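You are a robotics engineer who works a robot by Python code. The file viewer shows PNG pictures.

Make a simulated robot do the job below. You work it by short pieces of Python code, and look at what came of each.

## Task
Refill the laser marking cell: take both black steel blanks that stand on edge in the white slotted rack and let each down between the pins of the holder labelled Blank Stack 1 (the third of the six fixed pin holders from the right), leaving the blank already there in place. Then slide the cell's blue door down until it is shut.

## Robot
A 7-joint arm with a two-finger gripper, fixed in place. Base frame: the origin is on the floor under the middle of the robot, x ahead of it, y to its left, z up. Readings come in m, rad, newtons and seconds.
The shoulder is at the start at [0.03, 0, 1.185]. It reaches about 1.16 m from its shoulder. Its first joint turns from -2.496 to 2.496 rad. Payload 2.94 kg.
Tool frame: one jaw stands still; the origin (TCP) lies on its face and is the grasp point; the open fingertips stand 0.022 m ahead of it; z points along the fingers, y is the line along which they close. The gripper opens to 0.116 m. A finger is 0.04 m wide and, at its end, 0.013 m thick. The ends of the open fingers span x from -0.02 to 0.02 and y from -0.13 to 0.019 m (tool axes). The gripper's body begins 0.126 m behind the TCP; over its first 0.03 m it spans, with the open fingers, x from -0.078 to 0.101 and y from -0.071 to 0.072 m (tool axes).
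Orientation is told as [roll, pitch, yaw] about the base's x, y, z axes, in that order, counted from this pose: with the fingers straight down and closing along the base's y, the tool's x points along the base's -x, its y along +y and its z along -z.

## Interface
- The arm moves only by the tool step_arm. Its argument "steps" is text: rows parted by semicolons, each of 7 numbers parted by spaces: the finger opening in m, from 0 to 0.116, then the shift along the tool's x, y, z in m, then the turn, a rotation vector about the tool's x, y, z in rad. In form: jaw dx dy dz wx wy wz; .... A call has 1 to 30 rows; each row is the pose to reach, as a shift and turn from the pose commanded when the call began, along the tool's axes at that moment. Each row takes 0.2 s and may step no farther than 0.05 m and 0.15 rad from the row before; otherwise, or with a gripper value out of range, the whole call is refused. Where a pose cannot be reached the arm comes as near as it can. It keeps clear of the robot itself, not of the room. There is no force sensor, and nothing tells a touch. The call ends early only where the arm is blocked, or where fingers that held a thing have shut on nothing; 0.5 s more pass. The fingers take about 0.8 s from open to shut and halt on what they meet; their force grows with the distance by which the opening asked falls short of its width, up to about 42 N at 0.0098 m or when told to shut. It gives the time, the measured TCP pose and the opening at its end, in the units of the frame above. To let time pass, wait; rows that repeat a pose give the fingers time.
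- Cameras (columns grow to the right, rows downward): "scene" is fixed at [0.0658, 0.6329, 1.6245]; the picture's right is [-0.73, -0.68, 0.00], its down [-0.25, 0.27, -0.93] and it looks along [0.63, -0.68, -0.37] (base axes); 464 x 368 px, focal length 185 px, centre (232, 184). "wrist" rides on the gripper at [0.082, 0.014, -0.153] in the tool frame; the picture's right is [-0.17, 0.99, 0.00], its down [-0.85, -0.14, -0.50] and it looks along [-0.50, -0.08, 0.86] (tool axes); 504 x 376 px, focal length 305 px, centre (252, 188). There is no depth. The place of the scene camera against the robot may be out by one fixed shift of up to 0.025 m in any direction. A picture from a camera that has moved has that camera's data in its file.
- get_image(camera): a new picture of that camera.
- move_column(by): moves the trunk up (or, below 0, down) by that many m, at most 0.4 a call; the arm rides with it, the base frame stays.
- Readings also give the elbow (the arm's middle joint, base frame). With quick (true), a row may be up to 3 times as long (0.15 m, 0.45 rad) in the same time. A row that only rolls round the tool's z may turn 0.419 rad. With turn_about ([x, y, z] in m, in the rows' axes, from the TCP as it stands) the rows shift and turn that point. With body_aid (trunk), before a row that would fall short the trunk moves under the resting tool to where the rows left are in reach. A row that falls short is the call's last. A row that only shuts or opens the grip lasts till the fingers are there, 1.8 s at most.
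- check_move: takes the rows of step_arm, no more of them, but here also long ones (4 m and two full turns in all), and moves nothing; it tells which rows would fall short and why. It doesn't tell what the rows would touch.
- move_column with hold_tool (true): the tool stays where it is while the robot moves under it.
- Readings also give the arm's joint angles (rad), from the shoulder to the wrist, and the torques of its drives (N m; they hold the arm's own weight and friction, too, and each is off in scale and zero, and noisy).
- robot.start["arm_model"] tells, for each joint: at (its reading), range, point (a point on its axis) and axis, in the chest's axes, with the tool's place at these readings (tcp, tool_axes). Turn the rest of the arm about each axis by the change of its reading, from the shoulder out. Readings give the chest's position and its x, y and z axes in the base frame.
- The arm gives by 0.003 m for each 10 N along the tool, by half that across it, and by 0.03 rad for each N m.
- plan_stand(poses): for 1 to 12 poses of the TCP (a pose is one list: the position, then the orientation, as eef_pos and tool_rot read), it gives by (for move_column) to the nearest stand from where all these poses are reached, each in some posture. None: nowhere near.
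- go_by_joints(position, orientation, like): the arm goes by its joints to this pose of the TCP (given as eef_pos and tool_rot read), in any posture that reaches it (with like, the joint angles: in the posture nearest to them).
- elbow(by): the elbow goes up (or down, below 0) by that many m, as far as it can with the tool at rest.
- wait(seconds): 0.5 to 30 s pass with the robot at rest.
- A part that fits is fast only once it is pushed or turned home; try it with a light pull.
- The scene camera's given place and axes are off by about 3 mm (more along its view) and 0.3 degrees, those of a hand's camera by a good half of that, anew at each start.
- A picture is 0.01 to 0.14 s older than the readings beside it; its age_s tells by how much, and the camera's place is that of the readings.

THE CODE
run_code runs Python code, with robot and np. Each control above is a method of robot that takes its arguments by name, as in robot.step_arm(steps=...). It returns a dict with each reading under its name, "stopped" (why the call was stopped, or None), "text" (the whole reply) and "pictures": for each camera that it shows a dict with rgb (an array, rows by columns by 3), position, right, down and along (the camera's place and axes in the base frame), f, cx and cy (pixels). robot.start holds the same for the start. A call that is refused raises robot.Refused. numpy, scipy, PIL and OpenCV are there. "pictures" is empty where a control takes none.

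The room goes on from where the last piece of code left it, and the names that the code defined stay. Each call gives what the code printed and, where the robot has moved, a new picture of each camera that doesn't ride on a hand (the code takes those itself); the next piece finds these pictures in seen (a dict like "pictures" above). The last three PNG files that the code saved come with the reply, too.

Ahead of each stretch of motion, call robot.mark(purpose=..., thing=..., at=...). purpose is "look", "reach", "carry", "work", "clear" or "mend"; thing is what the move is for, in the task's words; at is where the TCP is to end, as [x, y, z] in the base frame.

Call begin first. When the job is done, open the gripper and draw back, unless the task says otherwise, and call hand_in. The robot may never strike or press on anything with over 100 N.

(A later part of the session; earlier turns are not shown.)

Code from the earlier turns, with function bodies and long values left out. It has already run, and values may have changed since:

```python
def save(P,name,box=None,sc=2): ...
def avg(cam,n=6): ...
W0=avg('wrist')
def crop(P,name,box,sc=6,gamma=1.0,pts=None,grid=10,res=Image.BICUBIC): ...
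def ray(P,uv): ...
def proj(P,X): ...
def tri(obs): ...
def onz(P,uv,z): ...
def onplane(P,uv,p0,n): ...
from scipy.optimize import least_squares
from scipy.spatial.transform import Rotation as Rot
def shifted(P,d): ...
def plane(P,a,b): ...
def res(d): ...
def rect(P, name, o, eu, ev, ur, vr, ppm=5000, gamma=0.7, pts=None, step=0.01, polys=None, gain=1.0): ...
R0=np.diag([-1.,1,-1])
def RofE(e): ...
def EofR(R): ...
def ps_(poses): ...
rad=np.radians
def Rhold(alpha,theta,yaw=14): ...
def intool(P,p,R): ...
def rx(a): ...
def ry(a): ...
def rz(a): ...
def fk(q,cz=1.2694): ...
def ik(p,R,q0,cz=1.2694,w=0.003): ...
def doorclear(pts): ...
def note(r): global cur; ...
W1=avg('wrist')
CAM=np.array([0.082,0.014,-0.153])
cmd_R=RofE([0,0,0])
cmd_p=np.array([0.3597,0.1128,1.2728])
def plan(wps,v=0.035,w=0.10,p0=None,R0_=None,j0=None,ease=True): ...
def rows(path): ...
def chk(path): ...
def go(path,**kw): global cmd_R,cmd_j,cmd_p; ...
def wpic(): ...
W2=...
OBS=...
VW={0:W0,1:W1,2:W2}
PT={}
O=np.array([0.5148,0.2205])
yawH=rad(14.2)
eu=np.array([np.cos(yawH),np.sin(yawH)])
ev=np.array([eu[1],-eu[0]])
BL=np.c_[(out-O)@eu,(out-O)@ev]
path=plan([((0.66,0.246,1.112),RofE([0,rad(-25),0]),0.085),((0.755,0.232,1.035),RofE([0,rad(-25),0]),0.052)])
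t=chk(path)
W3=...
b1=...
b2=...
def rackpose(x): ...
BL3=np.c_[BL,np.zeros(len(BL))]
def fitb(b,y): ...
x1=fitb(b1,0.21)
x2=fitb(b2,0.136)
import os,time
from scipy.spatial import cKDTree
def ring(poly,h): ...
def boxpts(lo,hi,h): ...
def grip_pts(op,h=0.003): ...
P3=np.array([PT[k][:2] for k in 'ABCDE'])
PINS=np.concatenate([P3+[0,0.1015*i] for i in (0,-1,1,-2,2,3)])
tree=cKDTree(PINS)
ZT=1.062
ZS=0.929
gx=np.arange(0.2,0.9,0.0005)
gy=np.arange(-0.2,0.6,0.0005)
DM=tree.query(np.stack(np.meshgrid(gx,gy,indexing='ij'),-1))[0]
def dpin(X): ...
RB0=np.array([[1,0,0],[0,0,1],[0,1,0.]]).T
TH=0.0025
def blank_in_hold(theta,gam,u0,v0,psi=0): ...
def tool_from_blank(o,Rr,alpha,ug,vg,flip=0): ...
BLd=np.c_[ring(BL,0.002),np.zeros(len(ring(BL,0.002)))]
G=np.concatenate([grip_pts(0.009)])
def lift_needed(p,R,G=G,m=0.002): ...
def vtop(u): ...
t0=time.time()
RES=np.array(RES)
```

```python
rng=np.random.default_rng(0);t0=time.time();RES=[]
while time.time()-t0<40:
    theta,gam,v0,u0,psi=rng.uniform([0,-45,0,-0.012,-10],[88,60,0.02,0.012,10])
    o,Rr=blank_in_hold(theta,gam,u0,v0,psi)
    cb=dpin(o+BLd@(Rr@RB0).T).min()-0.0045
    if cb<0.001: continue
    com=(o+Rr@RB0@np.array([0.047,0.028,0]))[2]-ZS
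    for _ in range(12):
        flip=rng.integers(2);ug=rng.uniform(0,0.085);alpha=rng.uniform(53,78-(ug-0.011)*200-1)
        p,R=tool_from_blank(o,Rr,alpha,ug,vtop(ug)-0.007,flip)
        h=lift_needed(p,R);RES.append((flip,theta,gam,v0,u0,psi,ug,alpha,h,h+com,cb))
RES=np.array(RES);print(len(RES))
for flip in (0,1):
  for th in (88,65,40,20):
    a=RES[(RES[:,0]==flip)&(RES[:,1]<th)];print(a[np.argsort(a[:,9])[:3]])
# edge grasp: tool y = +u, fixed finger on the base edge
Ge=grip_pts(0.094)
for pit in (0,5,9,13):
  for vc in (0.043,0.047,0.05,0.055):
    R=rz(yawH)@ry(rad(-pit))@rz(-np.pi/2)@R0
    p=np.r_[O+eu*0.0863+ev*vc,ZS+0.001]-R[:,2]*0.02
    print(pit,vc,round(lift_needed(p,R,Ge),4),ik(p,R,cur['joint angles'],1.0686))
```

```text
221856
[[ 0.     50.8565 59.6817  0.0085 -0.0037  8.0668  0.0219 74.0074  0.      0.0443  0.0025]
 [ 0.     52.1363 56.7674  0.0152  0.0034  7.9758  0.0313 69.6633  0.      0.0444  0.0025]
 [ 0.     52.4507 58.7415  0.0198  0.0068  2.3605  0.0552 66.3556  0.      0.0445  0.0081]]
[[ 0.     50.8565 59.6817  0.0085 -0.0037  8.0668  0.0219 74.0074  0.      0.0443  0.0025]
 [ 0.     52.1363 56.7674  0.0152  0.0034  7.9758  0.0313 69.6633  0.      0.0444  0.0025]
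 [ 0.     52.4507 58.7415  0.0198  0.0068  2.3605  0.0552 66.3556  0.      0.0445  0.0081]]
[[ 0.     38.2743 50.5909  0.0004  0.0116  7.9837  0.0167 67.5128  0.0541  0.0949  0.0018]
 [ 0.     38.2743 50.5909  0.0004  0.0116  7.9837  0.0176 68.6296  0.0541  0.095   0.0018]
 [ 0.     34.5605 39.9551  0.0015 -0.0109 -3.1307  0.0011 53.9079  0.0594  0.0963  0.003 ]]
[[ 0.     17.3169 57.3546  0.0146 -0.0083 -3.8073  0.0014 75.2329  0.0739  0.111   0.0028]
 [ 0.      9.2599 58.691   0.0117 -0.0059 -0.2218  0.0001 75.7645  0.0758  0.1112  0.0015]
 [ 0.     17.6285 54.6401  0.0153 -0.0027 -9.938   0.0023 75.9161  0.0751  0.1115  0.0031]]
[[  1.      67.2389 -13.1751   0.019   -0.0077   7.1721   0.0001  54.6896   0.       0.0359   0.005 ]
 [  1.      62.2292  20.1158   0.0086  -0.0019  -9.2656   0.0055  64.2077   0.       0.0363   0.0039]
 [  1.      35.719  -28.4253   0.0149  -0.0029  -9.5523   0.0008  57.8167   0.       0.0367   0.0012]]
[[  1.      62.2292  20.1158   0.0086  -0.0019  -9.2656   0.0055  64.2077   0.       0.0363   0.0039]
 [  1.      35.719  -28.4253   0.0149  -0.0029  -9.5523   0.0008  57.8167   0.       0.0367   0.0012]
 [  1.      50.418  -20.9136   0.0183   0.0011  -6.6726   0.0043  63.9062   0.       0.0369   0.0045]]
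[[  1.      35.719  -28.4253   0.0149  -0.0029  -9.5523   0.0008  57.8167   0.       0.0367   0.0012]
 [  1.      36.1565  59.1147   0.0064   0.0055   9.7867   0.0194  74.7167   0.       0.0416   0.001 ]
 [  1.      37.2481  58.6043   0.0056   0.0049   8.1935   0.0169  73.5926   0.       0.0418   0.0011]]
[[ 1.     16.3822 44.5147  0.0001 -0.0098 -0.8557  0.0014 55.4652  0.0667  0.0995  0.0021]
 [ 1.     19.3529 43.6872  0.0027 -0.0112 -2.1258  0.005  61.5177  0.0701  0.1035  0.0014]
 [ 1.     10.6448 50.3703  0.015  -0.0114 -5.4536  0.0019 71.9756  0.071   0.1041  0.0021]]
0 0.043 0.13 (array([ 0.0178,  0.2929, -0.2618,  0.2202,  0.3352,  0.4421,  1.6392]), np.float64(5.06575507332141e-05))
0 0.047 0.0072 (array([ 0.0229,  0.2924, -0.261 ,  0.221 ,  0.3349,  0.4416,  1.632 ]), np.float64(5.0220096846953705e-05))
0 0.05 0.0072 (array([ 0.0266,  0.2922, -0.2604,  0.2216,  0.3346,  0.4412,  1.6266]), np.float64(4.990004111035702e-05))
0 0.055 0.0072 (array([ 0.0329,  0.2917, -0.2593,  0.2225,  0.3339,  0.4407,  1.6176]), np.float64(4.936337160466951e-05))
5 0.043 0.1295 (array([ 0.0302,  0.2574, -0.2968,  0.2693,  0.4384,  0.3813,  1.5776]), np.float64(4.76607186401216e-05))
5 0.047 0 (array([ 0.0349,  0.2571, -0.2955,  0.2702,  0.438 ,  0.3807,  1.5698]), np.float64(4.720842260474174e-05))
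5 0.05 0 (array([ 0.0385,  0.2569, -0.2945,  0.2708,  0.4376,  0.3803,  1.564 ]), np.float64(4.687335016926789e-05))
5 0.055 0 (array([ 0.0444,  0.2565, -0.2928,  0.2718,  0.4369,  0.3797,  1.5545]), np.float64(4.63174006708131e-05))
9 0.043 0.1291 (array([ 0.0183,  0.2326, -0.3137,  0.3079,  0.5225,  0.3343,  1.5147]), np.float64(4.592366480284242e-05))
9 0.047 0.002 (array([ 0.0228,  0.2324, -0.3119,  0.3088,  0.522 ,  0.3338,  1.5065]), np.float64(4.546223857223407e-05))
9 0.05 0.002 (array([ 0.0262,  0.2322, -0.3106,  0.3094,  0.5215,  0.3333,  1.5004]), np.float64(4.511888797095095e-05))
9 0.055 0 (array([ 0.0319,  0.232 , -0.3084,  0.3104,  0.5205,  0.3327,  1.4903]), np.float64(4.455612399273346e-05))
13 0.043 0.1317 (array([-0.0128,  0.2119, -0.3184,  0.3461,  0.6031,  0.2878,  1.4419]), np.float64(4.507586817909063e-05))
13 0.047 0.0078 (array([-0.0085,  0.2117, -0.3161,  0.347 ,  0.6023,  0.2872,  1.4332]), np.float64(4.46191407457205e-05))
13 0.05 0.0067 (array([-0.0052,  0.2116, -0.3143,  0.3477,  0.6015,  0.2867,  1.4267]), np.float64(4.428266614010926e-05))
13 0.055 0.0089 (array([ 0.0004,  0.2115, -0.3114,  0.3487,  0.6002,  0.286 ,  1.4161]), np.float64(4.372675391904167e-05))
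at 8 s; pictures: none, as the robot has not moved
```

```python
def clear(p,R,op,Gp=None):
    X=(grip_pts(op) if Gp is None else Gp)@R.T+p
    d=np.hypot(np.maximum(dpin(X)-0.0045,0),np.maximum(X[:,2]-ZT,0)).min()
    lo=np.array([0.757,0.0005,0.89]);hi=np.array([0.871,0.236,0.9205])
    dr=np.linalg.norm(np.maximum(np.maximum(lo-X,X-hi),0),axis=1).min()
    return np.array([d,dr,X[:,1].min(),X[:,2].min()])
ZR=0.9205
print('corner',onz(W1,(233.2,265.5),ZR),onz(W0,(237,214.3),ZR),onz(W3,(248.3,69.8),ZR),onz(W3,(13.5,113),ZR),onz(W3,(66.3,190.6),ZR))
print('wall foot',[onz(W1,uv,0.90) for uv in[(128,160),(160,245),(195,330)]],onz(W2,(100,243),0.90),onz(W3,(20,217),0.9))
COR=np.array([0.7575,0.001])
def frame(ps): u=np.array([np.cos(ps),np.sin(ps)]);return u,np.array([u[1],-u[0]])
def edge_pose(o2,ps,zmid,vc=0.048,pit=3,roll=3,zt=0.014,du=0):
    u,v=frame(ps);R=rz(ps)@rx(rad(roll))@ry(rad(pit))@rz(np.pi/2)@R0
    return np.r_[o2+u*(0.0035+du)+v*vc,zmid]-R[:,2]*zt,R
q0=cur['joint angles']
for cz in (1.0686,1.12,1.18):
 for psd in (-45,-55):
  u,v=frame(rad(psd));o2=COR-u*0.045-v*0.058
  for theta in (55,62):
    Rr=rz(rad(psd))@rx(rad(90-theta));p,R=tool_from_blank(np.r_[o2,ZR+0.001],Rr,70,0.032,0.05)
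    q,e=ik(p,R,q0,cz,w=0.001);print(cz,psd,theta,p,clear(p,R,0.02),q.round(2),round(e,4),fk(q,cz)[2][:,1].min().round(3))
  p,R=edge_pose(o2,rad(psd),ZR+0.00125)
  for dz in (0,0.04,0.08):
    q,e=ik(p+[0,0,dz],R,q,cz,w=0.001);print('  edge',p,dz,clear(p+[0,0,dz],R,0.105),q.round(2),round(e,4),doorclear(fk(q,cz)[2]).round(3))
 p,R=edge_pose(O,yawH,0.94)
 for d in ([0.1,-0.1,0.14],[0,0,0.14],[0,0,0]):
    q,e=ik(p+d,R,q,cz,w=0.001);print('  hold',p+d,clear(p+d,R,0.095),q.round(2),round(e,4),doorclear(fk(q,cz)[2]).round(3))
```

```text
corner [0.7571 0.0024 0.9205] [0.7588 0.0031 0.9205] [0.7567 0.2353 0.9205] [0.7575 0.0322 0.9205] [0.8691 0.0027 0.9205]
wall foot [array([ 0.4791, -0.1461,  0.9   ]), array([ 0.6892, -0.1518,  0.9   ]), array([ 0.9933, -0.1519,  0.9   ])] [ 0.9614 -0.1383  0.9   ] [ 0.935  -0.1192  0.9   ]
1.0686 -45 55 [0.7698 0.0316 0.9632] [ 0.0007  0.0064 -0.0778  0.9267] [-0.07  0.26  0.1   0.38  0.38  0.07  0.43] 0.0 -0.022
1.0686 -45 62 [0.7735 0.0354 0.9662] [ 0.0187  0.0111 -0.0542  0.9316] [ 0.12  0.27 -0.14  0.33  0.46  0.14  0.64] 0.0 -0.013
  edge [0.7352 0.0364 0.9357] 0 [ 0.051   0.0092 -0.0585  0.9129] [ 0.16  0.45 -0.11  0.    0.12  0.59 -0.7 ] 0.0 0.266
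  edge [0.7352 0.0364 0.9357] 0.04 [ 0.0742  0.0355 -0.0585  0.9529] [ 0.1   0.46 -0.08 -0.05  0.11  0.65 -0.7 ] 0.0 0.236
  edge [0.7352 0.0364 0.9357] 0.08 [ 0.0927  0.0748 -0.0585  0.9929] [-0.02  0.46  0.   -0.07  0.08  0.68 -0.74] 0.0054 0.203
1.0686 -55 55 [0.7749 0.0291 0.9632] [ 0.0031  0.0062 -0.0654  0.9267] [ 0.06  0.26 -0.1   0.38  0.5   0.06  0.74] 0.0 -0.005
1.0686 -55 62 [0.7792 0.0321 0.9662] [ 0.0144  0.0111 -0.0486  0.9316] [ 0.23  0.27 -0.27  0.31  0.41  0.16  1.02] 0.0 -0.023
  edge [0.7417 0.0397 0.9357] 0 [ 0.0359  0.0005 -0.0664  0.9129] [ 0.18  0.47 -0.13 -0.02  0.12  0.6  -0.5 ] 0.0 0.27
  edge [0.7417 0.0397 0.9357] 0.04 [ 0.0644  0.0342 -0.0664  0.9529] [ 0.07  0.48 -0.06 -0.08  0.1   0.66 -0.53] 0.0 0.241
  edge [0.7417 0.0397 0.9357] 0.08 [ 0.1     0.0741 -0.0664  0.9929] [-0.02  0.46  0.   -0.08  0.08  0.68 -0.56] 0.0068 0.205
  hold [0.6309 0.0743 1.094 ] [ 0.0318  0.1547 -0.0397  1.0711] [ 0.06  0.3  -0.09  0.11  0.17  0.62 -1.69] 0.0 0.098
  hold [0.5309 0.1743 1.094 ] [0.0158 0.1948 0.0603 1.0711] [-0.09  0.19 -0.15  0.25  0.3   0.53 -1.58] 0.0 0.107
  hold [0.5309 0.1743 0.954 ] [0.0064 0.1184 0.0603 0.9311] [-0.13  0.22 -0.16  0.34  0.34  0.38 -1.64] 0.0 0.203
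1.12 -45 55 [0.7698 0.0316 0.9632] [ 0.0007  0.0064 -0.0778  0.9267] [ 0.63  0.25 -0.57  0.31  1.65  0.16  0.05] 0.0 -0.057
1.12 -45 62 [0.7735 0.0354 0.9662] [ 0.0187  0.0111 -0.0542  0.9316] [ 0.08  0.29 -0.1   0.35  0.47  0.1   0.58] 0.0 -0.009
  edge [0.7352 0.0364 0.9357] 0 [ 0.051   0.0092 -0.0585  0.9129] [ 0.17  0.46 -0.12  0.04  0.12  0.53 -0.71] 0.0 0.25
  edge [0.7352 0.0364 0.9357] 0.04 [ 0.0742  0.0355 -0.0585  0.9529] [ 0.15  0.45 -0.11  0.02  0.12  0.57 -0.71] 0.0 0.222
  edge [0.7352 0.0364 0.9357] 0.08 [ 0.0927  0.0748 -0.0585  0.9929] [ 0.12  0.46 -0.08 -0.03  0.11  0.62 -0.7 ] 0.0 0.195
1.12 -55 55 [0.7749 0.0291 0.9632] [ 0.0031  0.0062 -0.0654  0.9267] [-0.02  0.29 -0.02  0.39  0.43  0.01  0.7 ] 0.0 0.0
1.12 -55 62 [0.7792 0.0321 0.9662] [ 0.0144  0.0111 -0.0486  0.9316] [ 0.23  0.29 -0.28  0.32  0.42  0.12  1.02] 0.0 -0.026
  edge [0.7417 0.0397 0.9357] 0 [ 0.0359  0.0005 -0.0664  0.9129] [ 0.24  0.48 -0.17  0.01  0.12  0.55 -0.5 ] 0.0 0.258
  edge [0.7417 0.0397 0.9357] 0.04 [ 0.0644  0.0342 -0.0664  0.9529] [ 0.21  0.47 -0.15 -0.02  0.12  0.59 -0.5 ] 0.0 0.229
  edge [0.7417 0.0397 0.9357] 0.08 [ 0.1     0.0741 -0.0664  0.9929] [ 0.13  0.48 -0.1  -0.06  0.11  0.64 -0.51] 0.0 0.2
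  hold [0.6309 0.0743 1.094 ] [ 0.0318  0.1547 -0.0397  1.0711] [ 0.21  0.29 -0.2   0.14  0.3   0.57 -1.69] 0.0 0.088
  hold [0.5309 0.1743 1.094 ] [0.0158 0.1948 0.0603 1.0711] [ 0.02  0.19 -0.25  0.28  0.47  0.48 -1.64] 0.0 0.099
  hold [0.5309 0.1743 0.954 ] [0.0064 0.1184 0.0603 0.9311] [-0.03  0.24 -0.27  0.35  0.52  0.35 -1.71] 0.0 0.192
1.18 -45 55 [0.7698 0.0316 0.9632] [ 0.0007  0.0064 -0.0778  0.9267] [ 0.72  0.3  -0.63  0.28  1.7   0.12  0.  ] 0.0001 -0.073
1.18 -45 62 [0.7735 0.0354 0.9662] [ 0.0187  0.0111 -0.0542  0.9316] [-0.    0.33 -0.02  0.35  0.43  0.05  0.51] 0.0 0.0
  edge [0.7352 0.0364 0.9357] 0 [ 0.051   0.0092 -0.0585  0.9129] [ 0.12  0.48 -0.1   0.06  0.1   0.48 -0.73] 0.0 0.226
  edge [0.7352 0.0364 0.9357] 0.04 [ 0.0742  0.0355 -0.0585  0.9529] [ 0.12  0.46 -0.09  0.05  0.11  0.51 -0.73] 0.0 0.2
  edge [0.7352 0.0364 0.9357] 0.08 [ 0.0927  0.0748 -0.0585  0.9929] [ 0.11  0.45 -0.08  0.04  0.11  0.55 -0.73] 0.0 0.175
1.18 -55 55 [0.7749 0.0291 0.9632] [ 0.0031  0.0062 -0.0654  0.9267] [ 0.66  0.3  -0.63  0.28  1.32  0.08  0.55] 0.0001 -0.069
1.18 -55 62 [0.7792 0.0321 0.9662] [ 0.0144  0.0111 -0.0486  0.9316] [ 0.26  0.33 -0.31  0.32  0.4   0.08  1.06] 0.0 -0.031
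  edge [0.7417 0.0397 0.9357] 0 [ 0.0359  0.0005 -0.0664  0.9129] [ 0.26  0.5  -0.19  0.02  0.1   0.51 -0.49] 0.0 0.242
  edge [0.7417 0.0397 0.9357] 0.04 [ 0.0644  0.0342 -0.0664  0.9529] [ 0.25  0.48 -0.18  0.01  0.11  0.53 -0.49] 0.0 0.214
  edge [0.7417 0.0397 0.9357] 0.08 [ 0.1     0.0741 -0.0664  0.9929] [ 0.23  0.47 -0.17 -0.    0.12  0.57 -0.5 ] 0.0 0.185
  hold [0.6309 0.0743 1.094 ] [ 0.0318  0.1547 -0.0397  1.0711] [ 0.3   0.3  -0.27  0.17  0.38  0.51 -1.71] 0.0 0.077
  hold [0.5309 0.1743 1.094 ] [0.0158 0.1948 0.0603 1.0711] [ 0.07  0.2  -0.31  0.31  0.58  0.43 -1.7 ] 0.0 0.089
  hold [0.5309 0.1743 0.954 ] [0.0064 0.1184 0.0603 0.9311] [ 0.03  0.27 -0.34  0.35  0.63  0.32 -1.75] 0.0 0.176
at 8 s; pictures: none, as the robot has not moved
```

```python
COR=np.array([0.7575,0.0025])
bias=np.array([-0.0025,-0.0008,-0.0022])
ALPHA,UG,VG=70,0.032,0.050
ob1=np.array([0.769,0.2103,0.9038])
pg,Rg=tool_from_blank(ob1,np.eye(3),ALPHA,UG,VG)
print(pg,clear(pg,Rg,0.025))
robot.mark(purpose='reach',thing='first black steel blank in the white rack',at=pg.tolist())
path=plan([(pg-bias+[-0.016,0.009,0.04],Rg,0.03),(pg-bias+[0,0.003,0],Rg,0.018)],v=[0.025,0.018])
t=chk(path)
if 'would fall short: row' not in t:
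    r=go(path);W4=wpic()
    crop(W4,'a.png',(0,0,504,376),2.5,0.7,grid=20)
    crop(W4,'b.png',(60,20,290,220),5,0.7,pts=np.r_[proj(W4,ob1+BL3@RB0.T),proj(W4,x2[:3]+BL3@RB0.T)])
```

```text
[0.801  0.2115 0.9538] [0.0376 0.0066 0.1396 0.9271]
6 rows; every row is in reach ; door clearance 0.199 q end [-0.02  0.46 -0.2  -0.   -0.07  0.48  0.42]
stopped None t 10.0 pos [0.8018, 0.2133, 0.9581] rot [-0.001, -0.345, 0.0] w 0.0188 
 q [0.047, 0.452, -0.243, 0.002, -0.049, 0.478, 0.443] tau [0.76, -17.69, 1.53, -6.8, -0.4, 0.11, -0.02] chest [0.0021, 0.0001, 1.0687]
 cmd [0.8035 0.2153 0.956 ] err mm [-1.7 -2.   2.1] rot err [-0.001  0.004 -0.   ]
noise 3.6525128949369403
 tcp from cam - cmd mm [-1.3 -2.4  2.1]
at 10 s; pictures: scene, a.png, b.png
```

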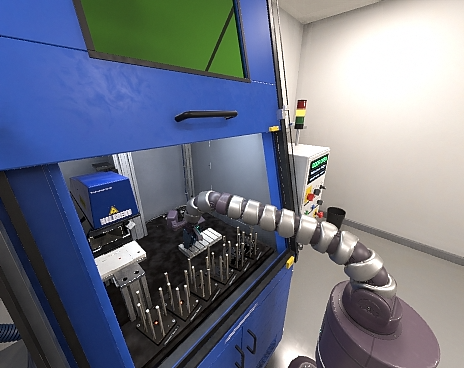

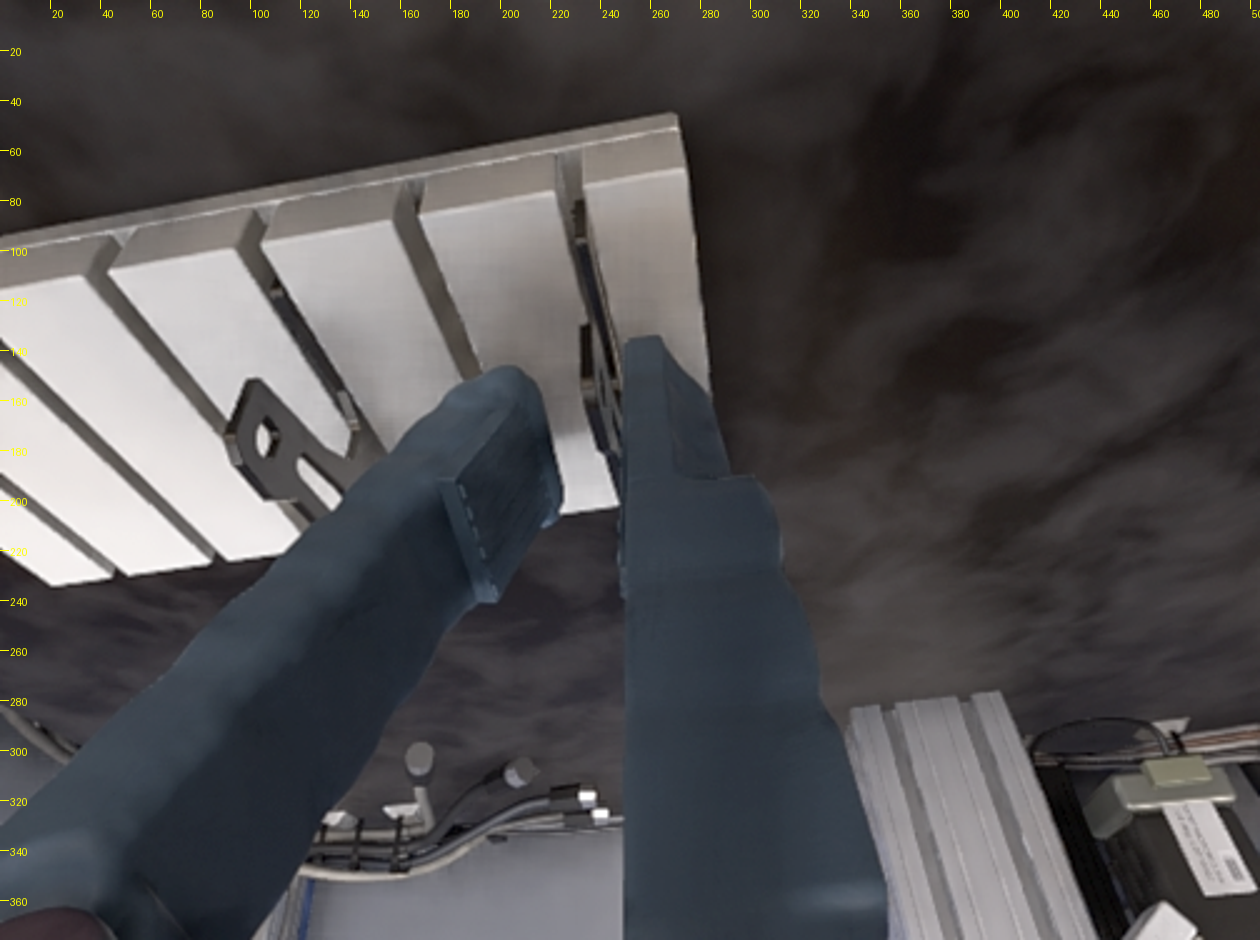

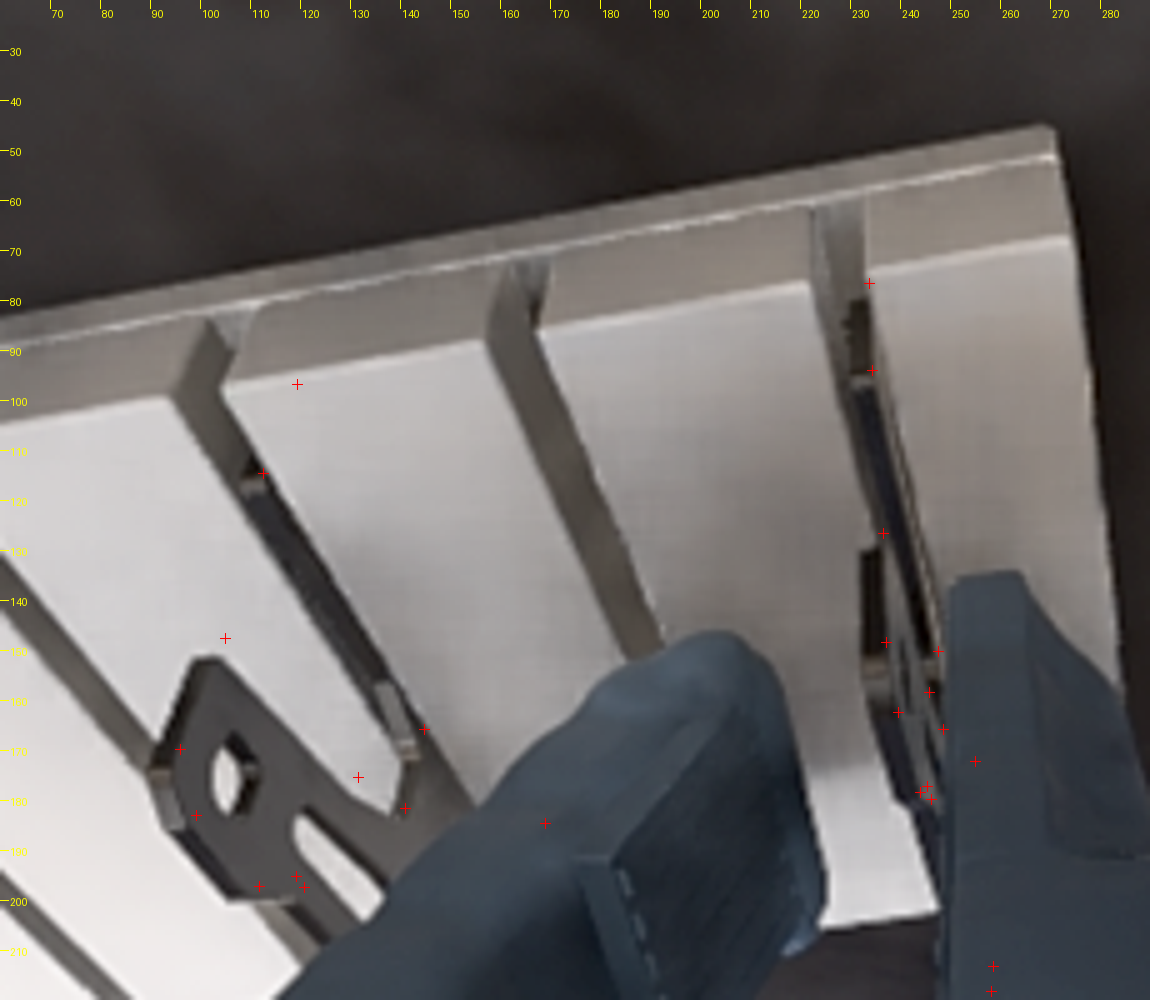

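```python
p=cmd_p+[0,-0.003,-0.002]
r=go([(p,cmd_R,0.012),(p,cmd_R,0.0)]);W5=wpic()
crop(W5,'a.png',(140,30,320,260),5,0.6)
crop(W4,'b.png',(150,125,280,250),9,0.45)
```

```text
stopped None t 10.7 pos [0.8028, 0.2124, 0.9549] rot [-0.001, -0.345, 0.0] w 0.003 
 q [0.051, 0.452, -0.241, 0.003, -0.049, 0.475, 0.44] tau [1.22, -17.06, 1.48, -3.86, -0.49, 0.1, -0.02] chest [0.002, 0.0002, 1.0687]
 cmd [0.8035 0.2123 0.954 ] err mm [-0.7  0.1  0.9] rot err [-0.001  0.004 -0.   ]
noise 2.845355266629651
 tcp from cam - cmd mm [-0.2 -0.  -0.2]
at 11 s; pictures: scene, a.png, b.png
```

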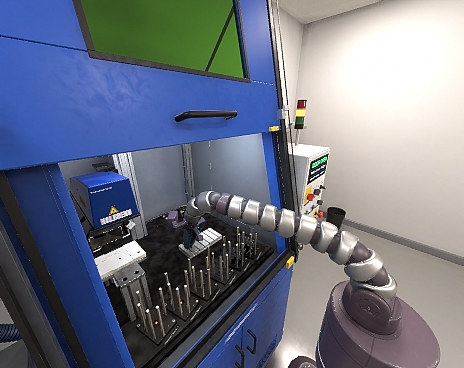

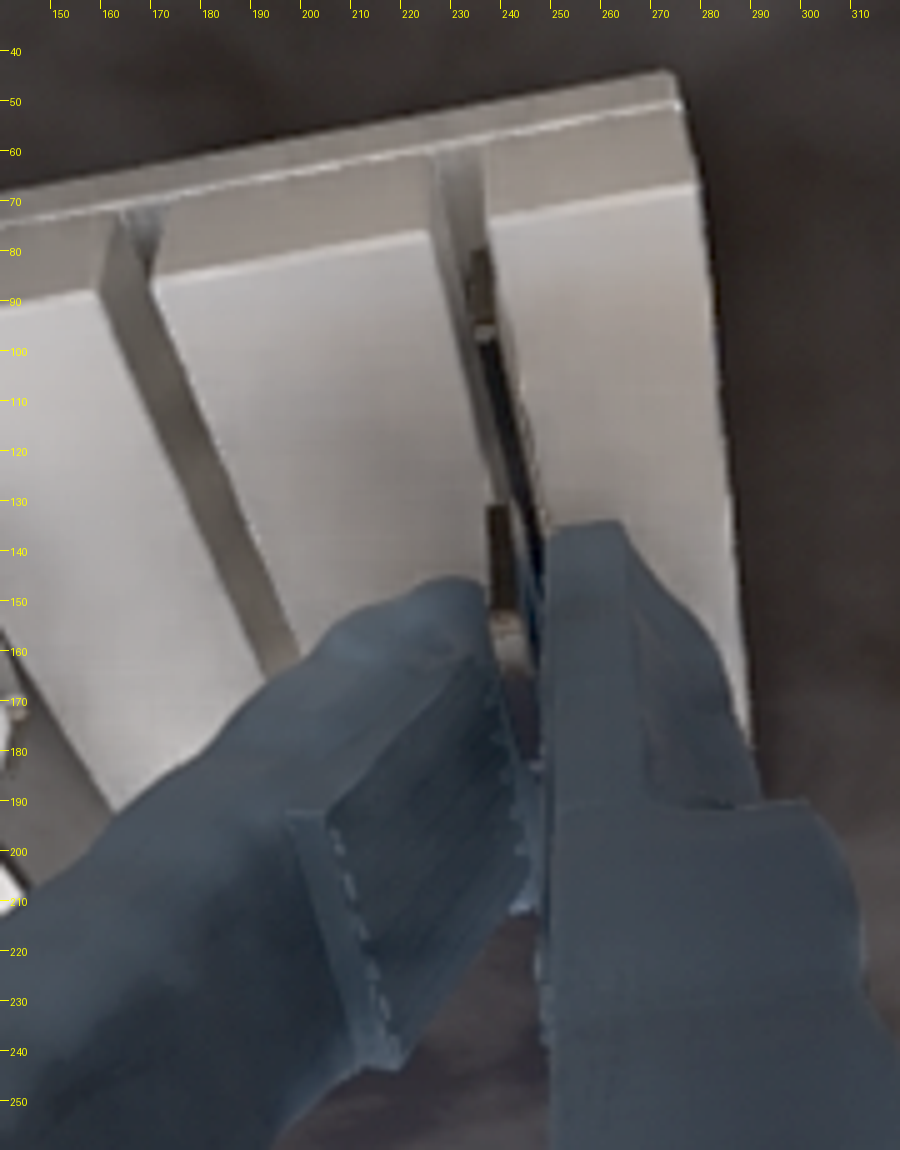

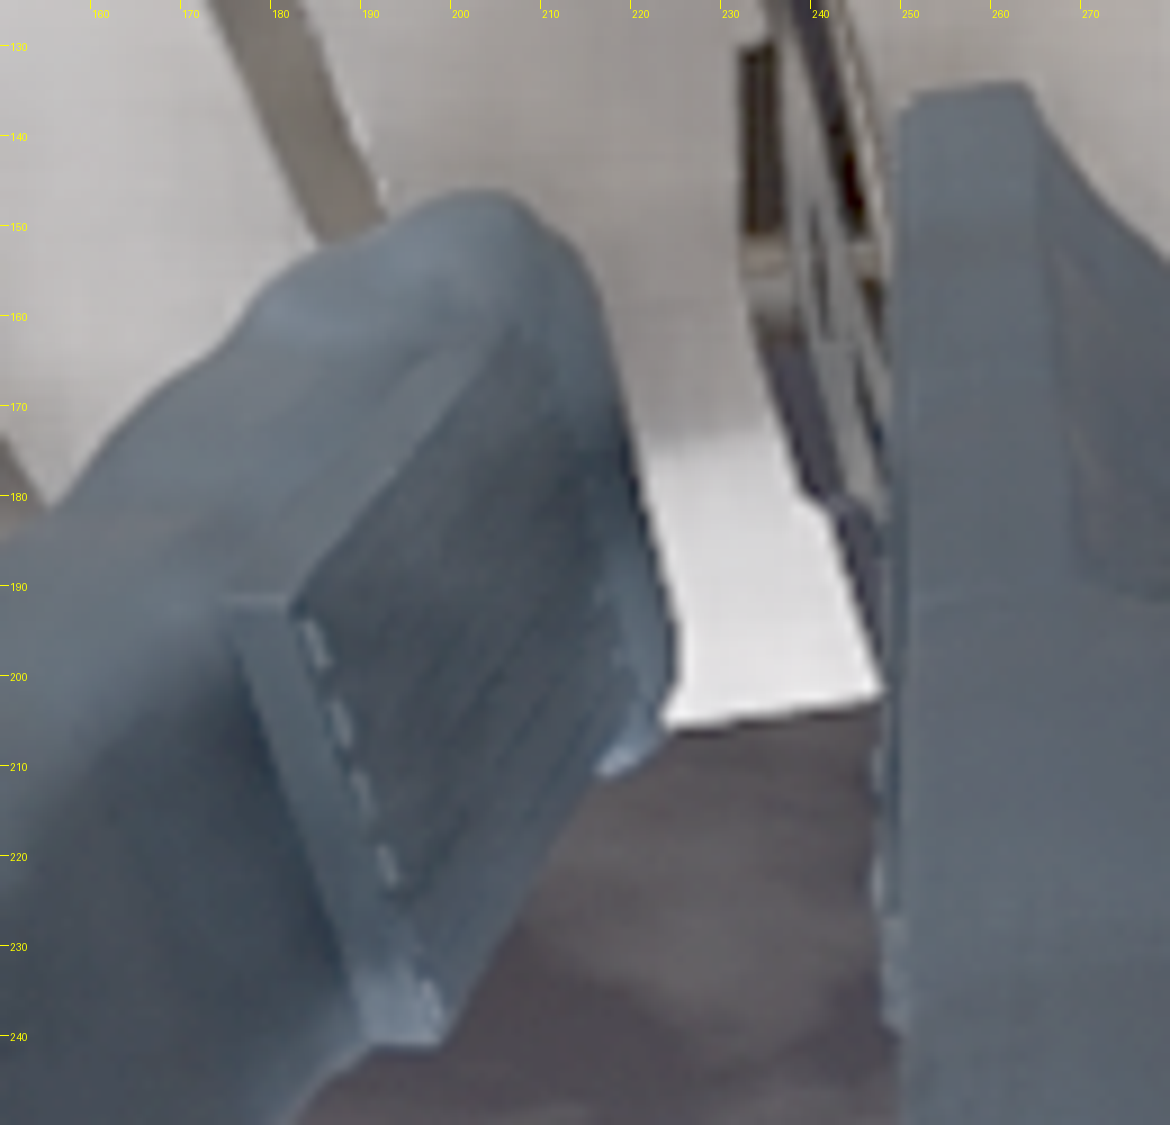

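```python
VW[4]=W4;VW[5]=W5
OBS['r1n'].update({4:(227.5,75),5:(231.7,74.5)});OBS['rmn'].update({4:(162.3,86.8),5:(165,86.6)});OBS['r2n'][4]=(98.7,98.2);OBS['rFL'].update({4:(274.8,67),5:(279.8,66.5)})
OBS['rackBR'][4]=(20,234.5);OBS['rFR']={0:(237,214.3),1:(233.2,265.5)};PT['rFR']=np.r_[COR,ZR]
RACKK=['rackBR','r1n','r1f','rmn','rmf','r2n','r2f','rFL','rFR'];PINK=['A','B','C','D','E','E4','A4','B4','C4','D4','E2']
def adj(P,d,m=np.zeros(3)):
    Q=dict(P);C=np.c_[P['right'],P['down'],P['along']];C=Rot.from_rotvec(d[3:]).as_matrix()@C@Rot.from_rotvec(m).as_matrix()
    Q['position']=P['position']+d[:3];Q['right'],Q['down'],Q['along']=C.T;return Q
def BA():
    ks=list(OBS);vs=sorted({i for o in OBS.values() for i in o})
    def un(x): return x[:3],x[3:3+6*len(vs)].reshape(-1,6),x[3+6*len(vs):].reshape(-1,3)
    def r(x):
        m,D,X=un(x);V={i:adj(VW[i],d,m) for i,d in zip(vs,D)};Xd=dict(zip(ks,X))
        o=[(proj(V[i],Xd[k])-uv)/0.35 for k in ks for i,uv in OBS[k].items()]
        zr=np.array([Xd[k][2] for k in RACKK]);zp=np.array([Xd[k][2] for k in PINK])
        return np.concatenate(o+[m/0.003,(D/[.001,.001,.001,.0007,.0007,.0007]).ravel(),(zr-zr.mean())/1e-4,(zp-zp.mean())/1e-4])
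    f=least_squares(r,np.r_[np.zeros(3+6*len(vs)),np.ravel([PT[k] for k in ks])],loss='soft_l1',x_scale=0.001)
    m,D,X=un(f.x);print('cost',f.cost,len(f.fun),'mount',m)
    for i,d in zip(vs,D):print(i,(d*1000).round(1))
    return m,{i:adj(VW[i],d,m) for i,d in zip(vs,D)},dict(zip(ks,X))
MNT,VA,PA=BA()
for k in PA:print(k,PA[k])
def WT():
    return adj(dict(position=CAM,right=np.array([-0.1649,0.9863,0.0003]),down=np.array([-0.853,-0.1424,-0.5021]),along=np.array([-0.4952,-0.0831,0.8648]),f=304.8,cx=252,cy=188),np.zeros(6),MNT)
b1[4]={0:(231.5,80),1:(232.3,96.2),5:(234.2,130),6:(234.7,151.5),7:(236.5,163)}
b2[4]={1:(110.5,116.8),5:(100,151.8),6:(92,173.5),7:(95,185),8:(107,199.5)}
_V=VW;VW=VA;x1=fitb(b1,0.21);x2=fitb(b2,0.136);VW=_V
for i in (2,3,4,5):print(i,'true tcp - cmd',((VA[i]['position']-VA[i]['R']@CAM-VA[i]['cp'])*1000).round(1))
tcp=VA[5]['position']-W5['R']@CAM;print('tcp in blank',tcp-x1[:3])
```

```text
cost 20.184021177079632 211 mount [-0.      0.0019  0.0003]
0 [ 0.4 -0.4 -0.4 -0.1  0.1 -0.1]
1 [-0.2  0.2  0.7  0.1 -0.1 -0.2]
2 [-0.2  0.8 -0.4 -0.1 -0.   0.7]
3 [-0.3 -0.4  1.4 -0.  -0.1 -0.4]
4 [ 0.   0.8 -1.5  0.1  0.1  0.2]
5 [ 0.3 -1.1  0.2 -0.1 -0.  -0. ]
A [0.5124 0.2058 1.0608]
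B [0.5236 0.231  1.0608]
C [0.5623 0.2412 1.0608]
D [0.6094 0.226  1.0608]
E [0.5664 0.1687 1.0608]
E4 [0.5659 0.2706 1.0608]
A4 [0.5119 0.3075 1.0608]
B4 [0.5233 0.333  1.0608]
C4 [0.5616 0.3434 1.0608]
D4 [0.6096 0.3278 1.0608]
E2 [0.5653 0.067  1.0608]
s1 [0.5258 0.1585 0.9265]
s2 [0.6034 0.2504 0.9248]
dot [0.5214 0.1796 0.9296]
s14 [0.5256 0.2604 0.9267]
s24 [0.6014 0.3516 0.9278]
rackBR [0.8678 0.0027 0.9222]
r1n [0.7563 0.2104 0.9222]
r1f [0.8677 0.2106 0.9222]
rmn [0.7564 0.1742 0.9222]
rmf [0.868  0.1735 0.9222]
r2n [0.7564 0.1379 0.9222]
r2f [0.8682 0.14   0.9222]
rFL [0.7565 0.2355 0.9222]
rFR [0.7569 0.0042 0.9222]
[ 0.7705  0.2098  0.9024  0.0004 -0.0015] [-0.4 -0.8 -0.4 -1.2  0.1  0.5  0.6  0.7 -0.5 -1.1 -0.1  0.1 -0.3 -0.8 -0.  -0.9 -0.3  0.4  0.5 -0.   0.2 -0.2 -0.6 -0.5  0.2 -0.5 -0.1  0.6  0.
 -0.5 -0.  -0.2  0.5  2.2 -0.1]
[ 0.7692  0.1375  0.9035  0.0118 -0.0053] [ 0.1 -0.8 -0.3 -0.8 -0.2  0.9 -0.2  0.  -0.4 -0.7 -0.5 -0.5 -0.9  0.2 -0.4 -0.6 -0.5  0.1  1.5 -1.4 -0.3 -0.3 -0.1  1.5  0.7  1.1 -0.3]
2 true tcp - cmd [-0.9 -0.1 -1.6]
3 true tcp - cmd [-2.9 -1.1 -2.2]
4 true tcp - cmd [-1.3 -1.6  0.5]
5 true tcp - cmd [ 0.1 -1.1 -0. ]
tcp in blank [0.0331 0.0014 0.0516]
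at 11 s; pictures: none, as the robot has not moved
```

```python
COR=np.array([0.7567,0.004]);ZR=0.922;bias=np.array([-0.001,-0.001,-0.0007])
P3=np.array([PA[k][:2] for k in 'ABCDE']);PINS=np.concatenate([P3+[0,0.1018*i] for i in (0,-1,1,-2,2,3)]);tree=cKDTree(PINS)
DM=tree.query(np.stack(np.meshgrid(gx,gy,indexing='ij'),-1))[0];O=O+[0.0008,0.0011]
def clear(p,R,op,Gp=None):
    X=(grip_pts(op) if Gp is None else Gp)@R.T+p
    d=np.hypot(np.maximum(dpin(X)-0.0045,0),np.maximum(X[:,2]-ZT,0)).min()
    lo=np.array([COR[0],COR[1],0.89]);hi=np.array([0.869,0.236,ZR])
    dr=np.linalg.norm(np.maximum(np.maximum(lo-X,X-hi),0),axis=1).min()
    return np.array([d,dr,X[:,1].min(),X[:,2].min()])
psL=rad(-45);uL,vL=frame(psL);oL=COR-uL*0.045-vL*0.059
def laypose(theta,ps=psL,ug=0.033,vg=0.051):
    return tool_from_blank(np.r_[oL,ZR+0.002],rz(ps)@rx(rad(90-theta)),ALPHA,ug,vg)
pl,Rl=laypose(60);print(pl,clear(pl,Rl,0.003))
wps=[(cmd_p+[-0.002,0,0.03],cmd_R,0),((0.785,0.178,1.04),laypose(86,rad(-8))[1],0),((0.776,0.085,1.036),laypose(70,rad(-33))[1],0),(pl-bias+[0,0.002,0.022],Rl,0),(pl-bias,Rl,0)]
path=plan(wps,v=[0.015,0.03,0.035,0.03,0.01],w=0.11)
t=chk(path)
BT=((ob1+BLd@RB0.T)-tool_from_blank(ob1,np.eye(3),ALPHA,0.033,0.051)[0])@Rg
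B2p=x2[:3]+BLd@RB0.T
for p,R,j in path: print(p,clear(p,R,0.003)[:2],clear(p,R,0,BT)[:2],cKDTree(B2p).query(np.r_[BT,G]@R.T+p)[0].min().round(3))
```

```text
[0.7727 0.0369 0.9688] [ 0.0144  0.0237 -0.0584  0.9457]
15 rows; every row is in reach ; door clearance 0.178 q end [ 0.07  0.26 -0.08  0.35  0.46  0.12  0.59]
[0.8034 0.2123 0.9597] [0.041 0.011] [0.1573 0.    ] 0.037
[0.8024 0.2123 0.9744] [0.0451 0.0257] [0.1563 0.0014] 0.042
[0.7996 0.2102 0.9946] [0.0532 0.046 ] [0.1535 0.0216] 0.049
[0.791  0.1945 1.0259] [0.0743 0.0772] [0.1468 0.0528] 0.054
[0.7846 0.1759 1.04  ] [0.0876 0.0914] [0.1448 0.0671] 0.045
[0.7819 0.1579 1.0398] [0.0896 0.0913] [0.1433 0.067 ] 0.031
[0.7798 0.1383 1.0393] [0.0864 0.091 ] [0.1381 0.0668] 0.022
[0.7782 0.1181 1.0384] [0.0796 0.0904] [0.1356 0.0664] 0.022
[0.7768 0.0981 1.0371] [0.0737 0.0897] [0.1359 0.066 ] 0.029
[0.7756 0.0788 1.0342] [0.0637 0.0873] [0.1383 0.0642] 0.037
[0.7744 0.0563 1.0163] [0.0385 0.0704] [0.1432 0.048 ] 0.045
[0.7737 0.041  0.9949] [0.0224 0.0498] [0.1391 0.0281] 0.056
[0.7737 0.0389 0.9825] [0.0185 0.0374] [0.1386 0.0157] 0.059
[0.7737 0.038  0.973 ] [0.0178 0.0279] [0.1384 0.0062] 0.059
[0.7737 0.0379 0.9695] [0.0159 0.0244] [0.1384 0.0027] 0.059
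at 11 s; pictures: scene
```

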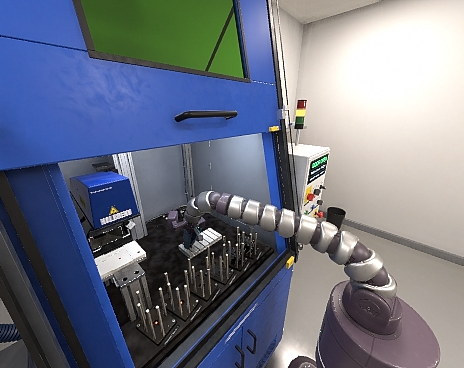

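```python
robot.mark(purpose='carry',thing='first blank, laid flat on the rack corner to grip it by its ends',at=pl.tolist())
r=go(path);W6=wpic()
rk=np.array([[COR[0],COR[1],ZR],[0.868,0.003,ZR],[COR[0],0.1379,ZR]])
crop(W6,'a.png',(0,0,504,376),2.5,0.7,grid=20,pts=proj(W6,rk))
crop(W6,'b.png',(140,30,320,260),5,0.6,pts=proj(W6,rk))
```

```text
stopped None t 14.8 pos [0.7735, 0.0382, 0.9705] rot [0.549, -0.301, -0.961] w 0.003 
 q [0.01, 0.258, -0.024, 0.356, 0.321, 0.115, 0.641] tau [1.39, -17.86, 0.67, -5.67, 0.15, -1.46, -0.09] chest [0.002, -0.0006, 1.0692]
 cmd [0.7737 0.0379 0.9695] err mm [-0.2  0.3  1. ] rot err [-0.001  0.001  0.004]
noise 1.3211690026892289
 tcp from cam - cmd mm [-0.5  0.6 -0.1]
at 15 s; pictures: scene, a.png, b.png
```

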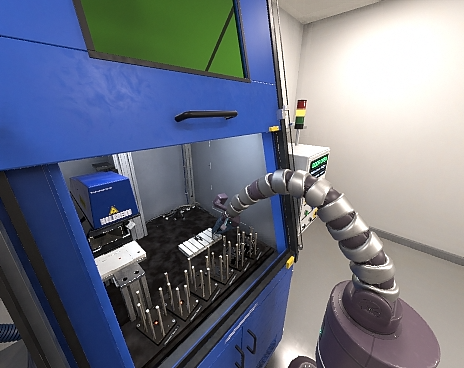

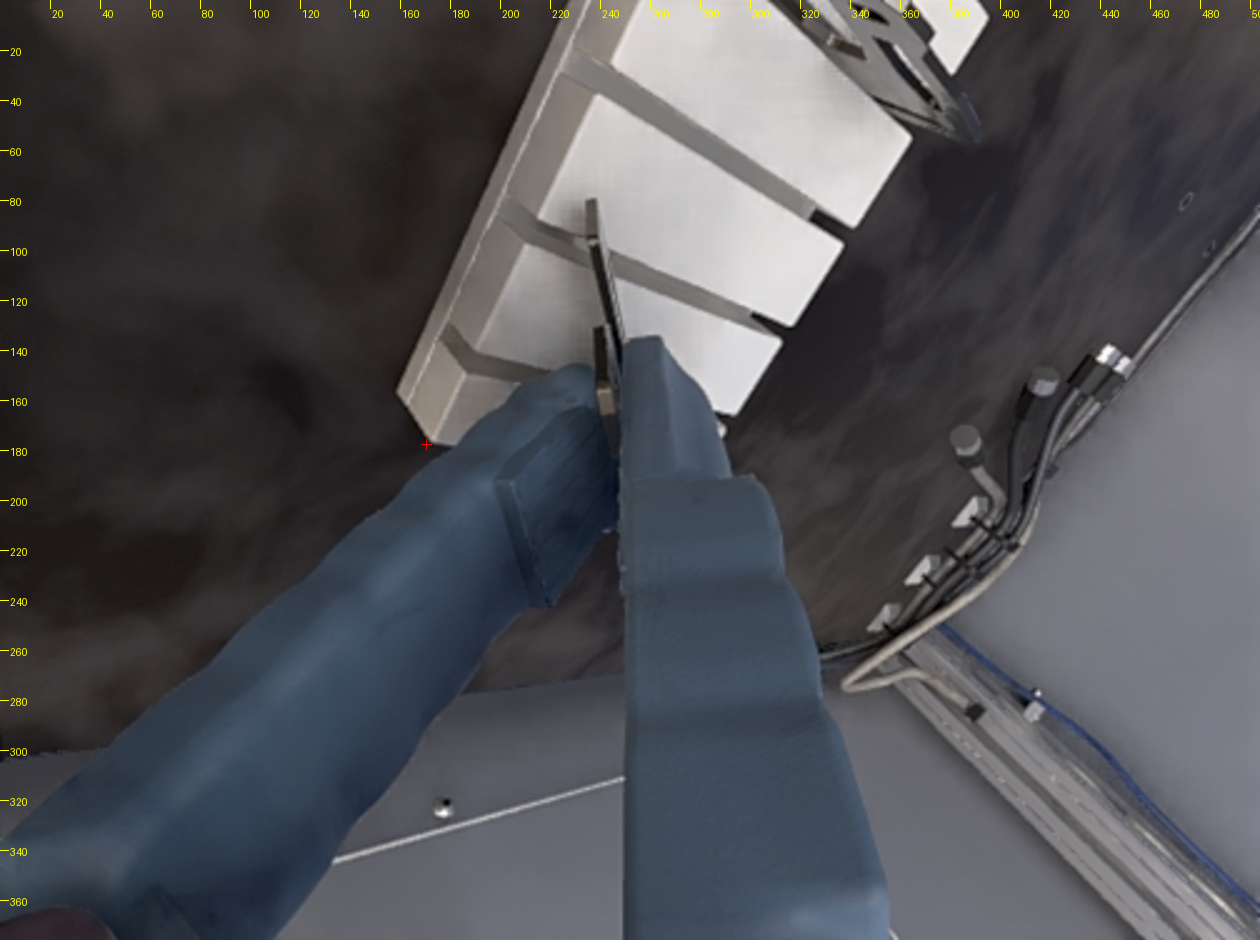

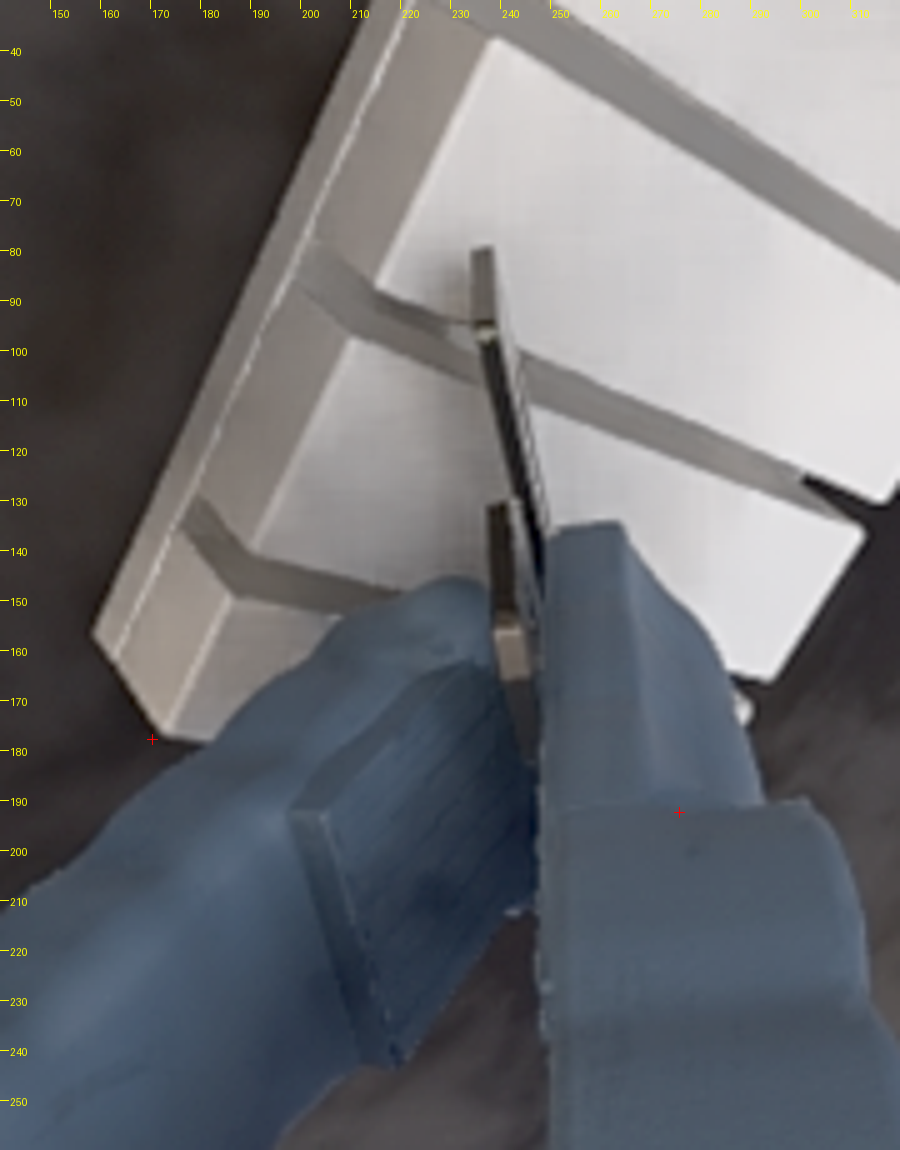

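```python
def laydown_path(dz=-0.0015):
    up=np.r_[vL*0.5,0.866];p0=cmd_p+[0,0,dz]
    pa=[(p0,cmd_R,0.0)]+[(p0+up*s,cmd_R,j) for s,j in((0.001,0.011),(0.005,0.014),(0.011,0.019),(0.017,0.028),(0.023,0.042),(0.03,0.056))]
    pe,Re=edge_pose(oL,psL,ZR+0.0014,du=-0.008)
    pa+=plan([(pe-bias+[0,0,0.036],Re,0.105)],w=0.135,p0=pa[-1][0],R0_=pa[-1][1],j0=pa[-1][2])
    return pa
path=laydown_path();t=chk(path)
cl=np.array([clear(p+bias,R,max(j,0.003)) for p,R,j in path]);print(cl.T)
if 'every row' in t and cl[:,0].min()>0.01 and cl[:,1].min()>0.012:
    r=go(path);W7=wpic()
    crop(W7,'a.png',(0,0,504,376),2.5,0.7,grid=20,pts=proj(W7,rk))
    rect(adj(W7,np.zeros(6),MNT),'b.png',np.r_[oL,ZR+0.0027],np.r_[uL,0],np.r_[vL,0],(-0.03,0.12),(-0.03,0.1),ppm=7000,polys=[BL])
```

```text
21 rows; every row is in reach ; door clearance 0.198 q end [ 0.03  0.44 -0.03 -0.    0.1   0.61 -0.72]
[[ 0.0137  0.0137  0.0141  0.0148  0.0171  0.0207  0.025   0.0281  0.0354  0.0313  0.0249  0.0221  0.0243  0.0293  0.0343  0.0389  0.043   0.0482
   0.0547  0.0618  0.0656]
 [ 0.0222  0.0175  0.0187  0.0207  0.0223  0.0253  0.032   0.0328  0.035   0.0379  0.041   0.0412  0.0409  0.0404  0.0397  0.0388  0.0378  0.0364
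   0.0349  0.0339  0.0338]
 [-0.0584 -0.0588 -0.0602 -0.0623 -0.0645 -0.0666 -0.0691 -0.0688 -0.077  -0.0826 -0.0853 -0.0851 -0.082  -0.076  -0.0737 -0.0738 -0.0711 -0.0655
  -0.0582 -0.0527 -0.0491]
 [ 0.9442  0.9395  0.9407  0.9423  0.9415  0.9384  0.9375  0.937   0.9366  0.9367  0.9372  0.9384  0.94    0.942   0.9439  0.9458  0.9478  0.9499
   0.9518  0.9509  0.9505]]
stopped None t 19.8 pos [0.7296, 0.0469, 0.9741] rot [0.051, -0.052, 0.788] w 0.1061 
 q [-0.014, 0.415, -0.01, 0.031, 0.08, 0.588, -0.74] tau [0.36, -18.4, 0.33, -5.35, 0.2, -0.05, -0.11] chest [0.0023, -0.0006, 1.0693]
 cmd [0.7305 0.0467 0.9741] err mm [-0.9  0.2  0. ] rot err [-0.001 -0.001  0.003]
noise 1.2322911495382873
 tcp from cam - cmd mm [-1.2  0.2  1. ]
at 20 s; pictures: scene, a.png, b.png
```

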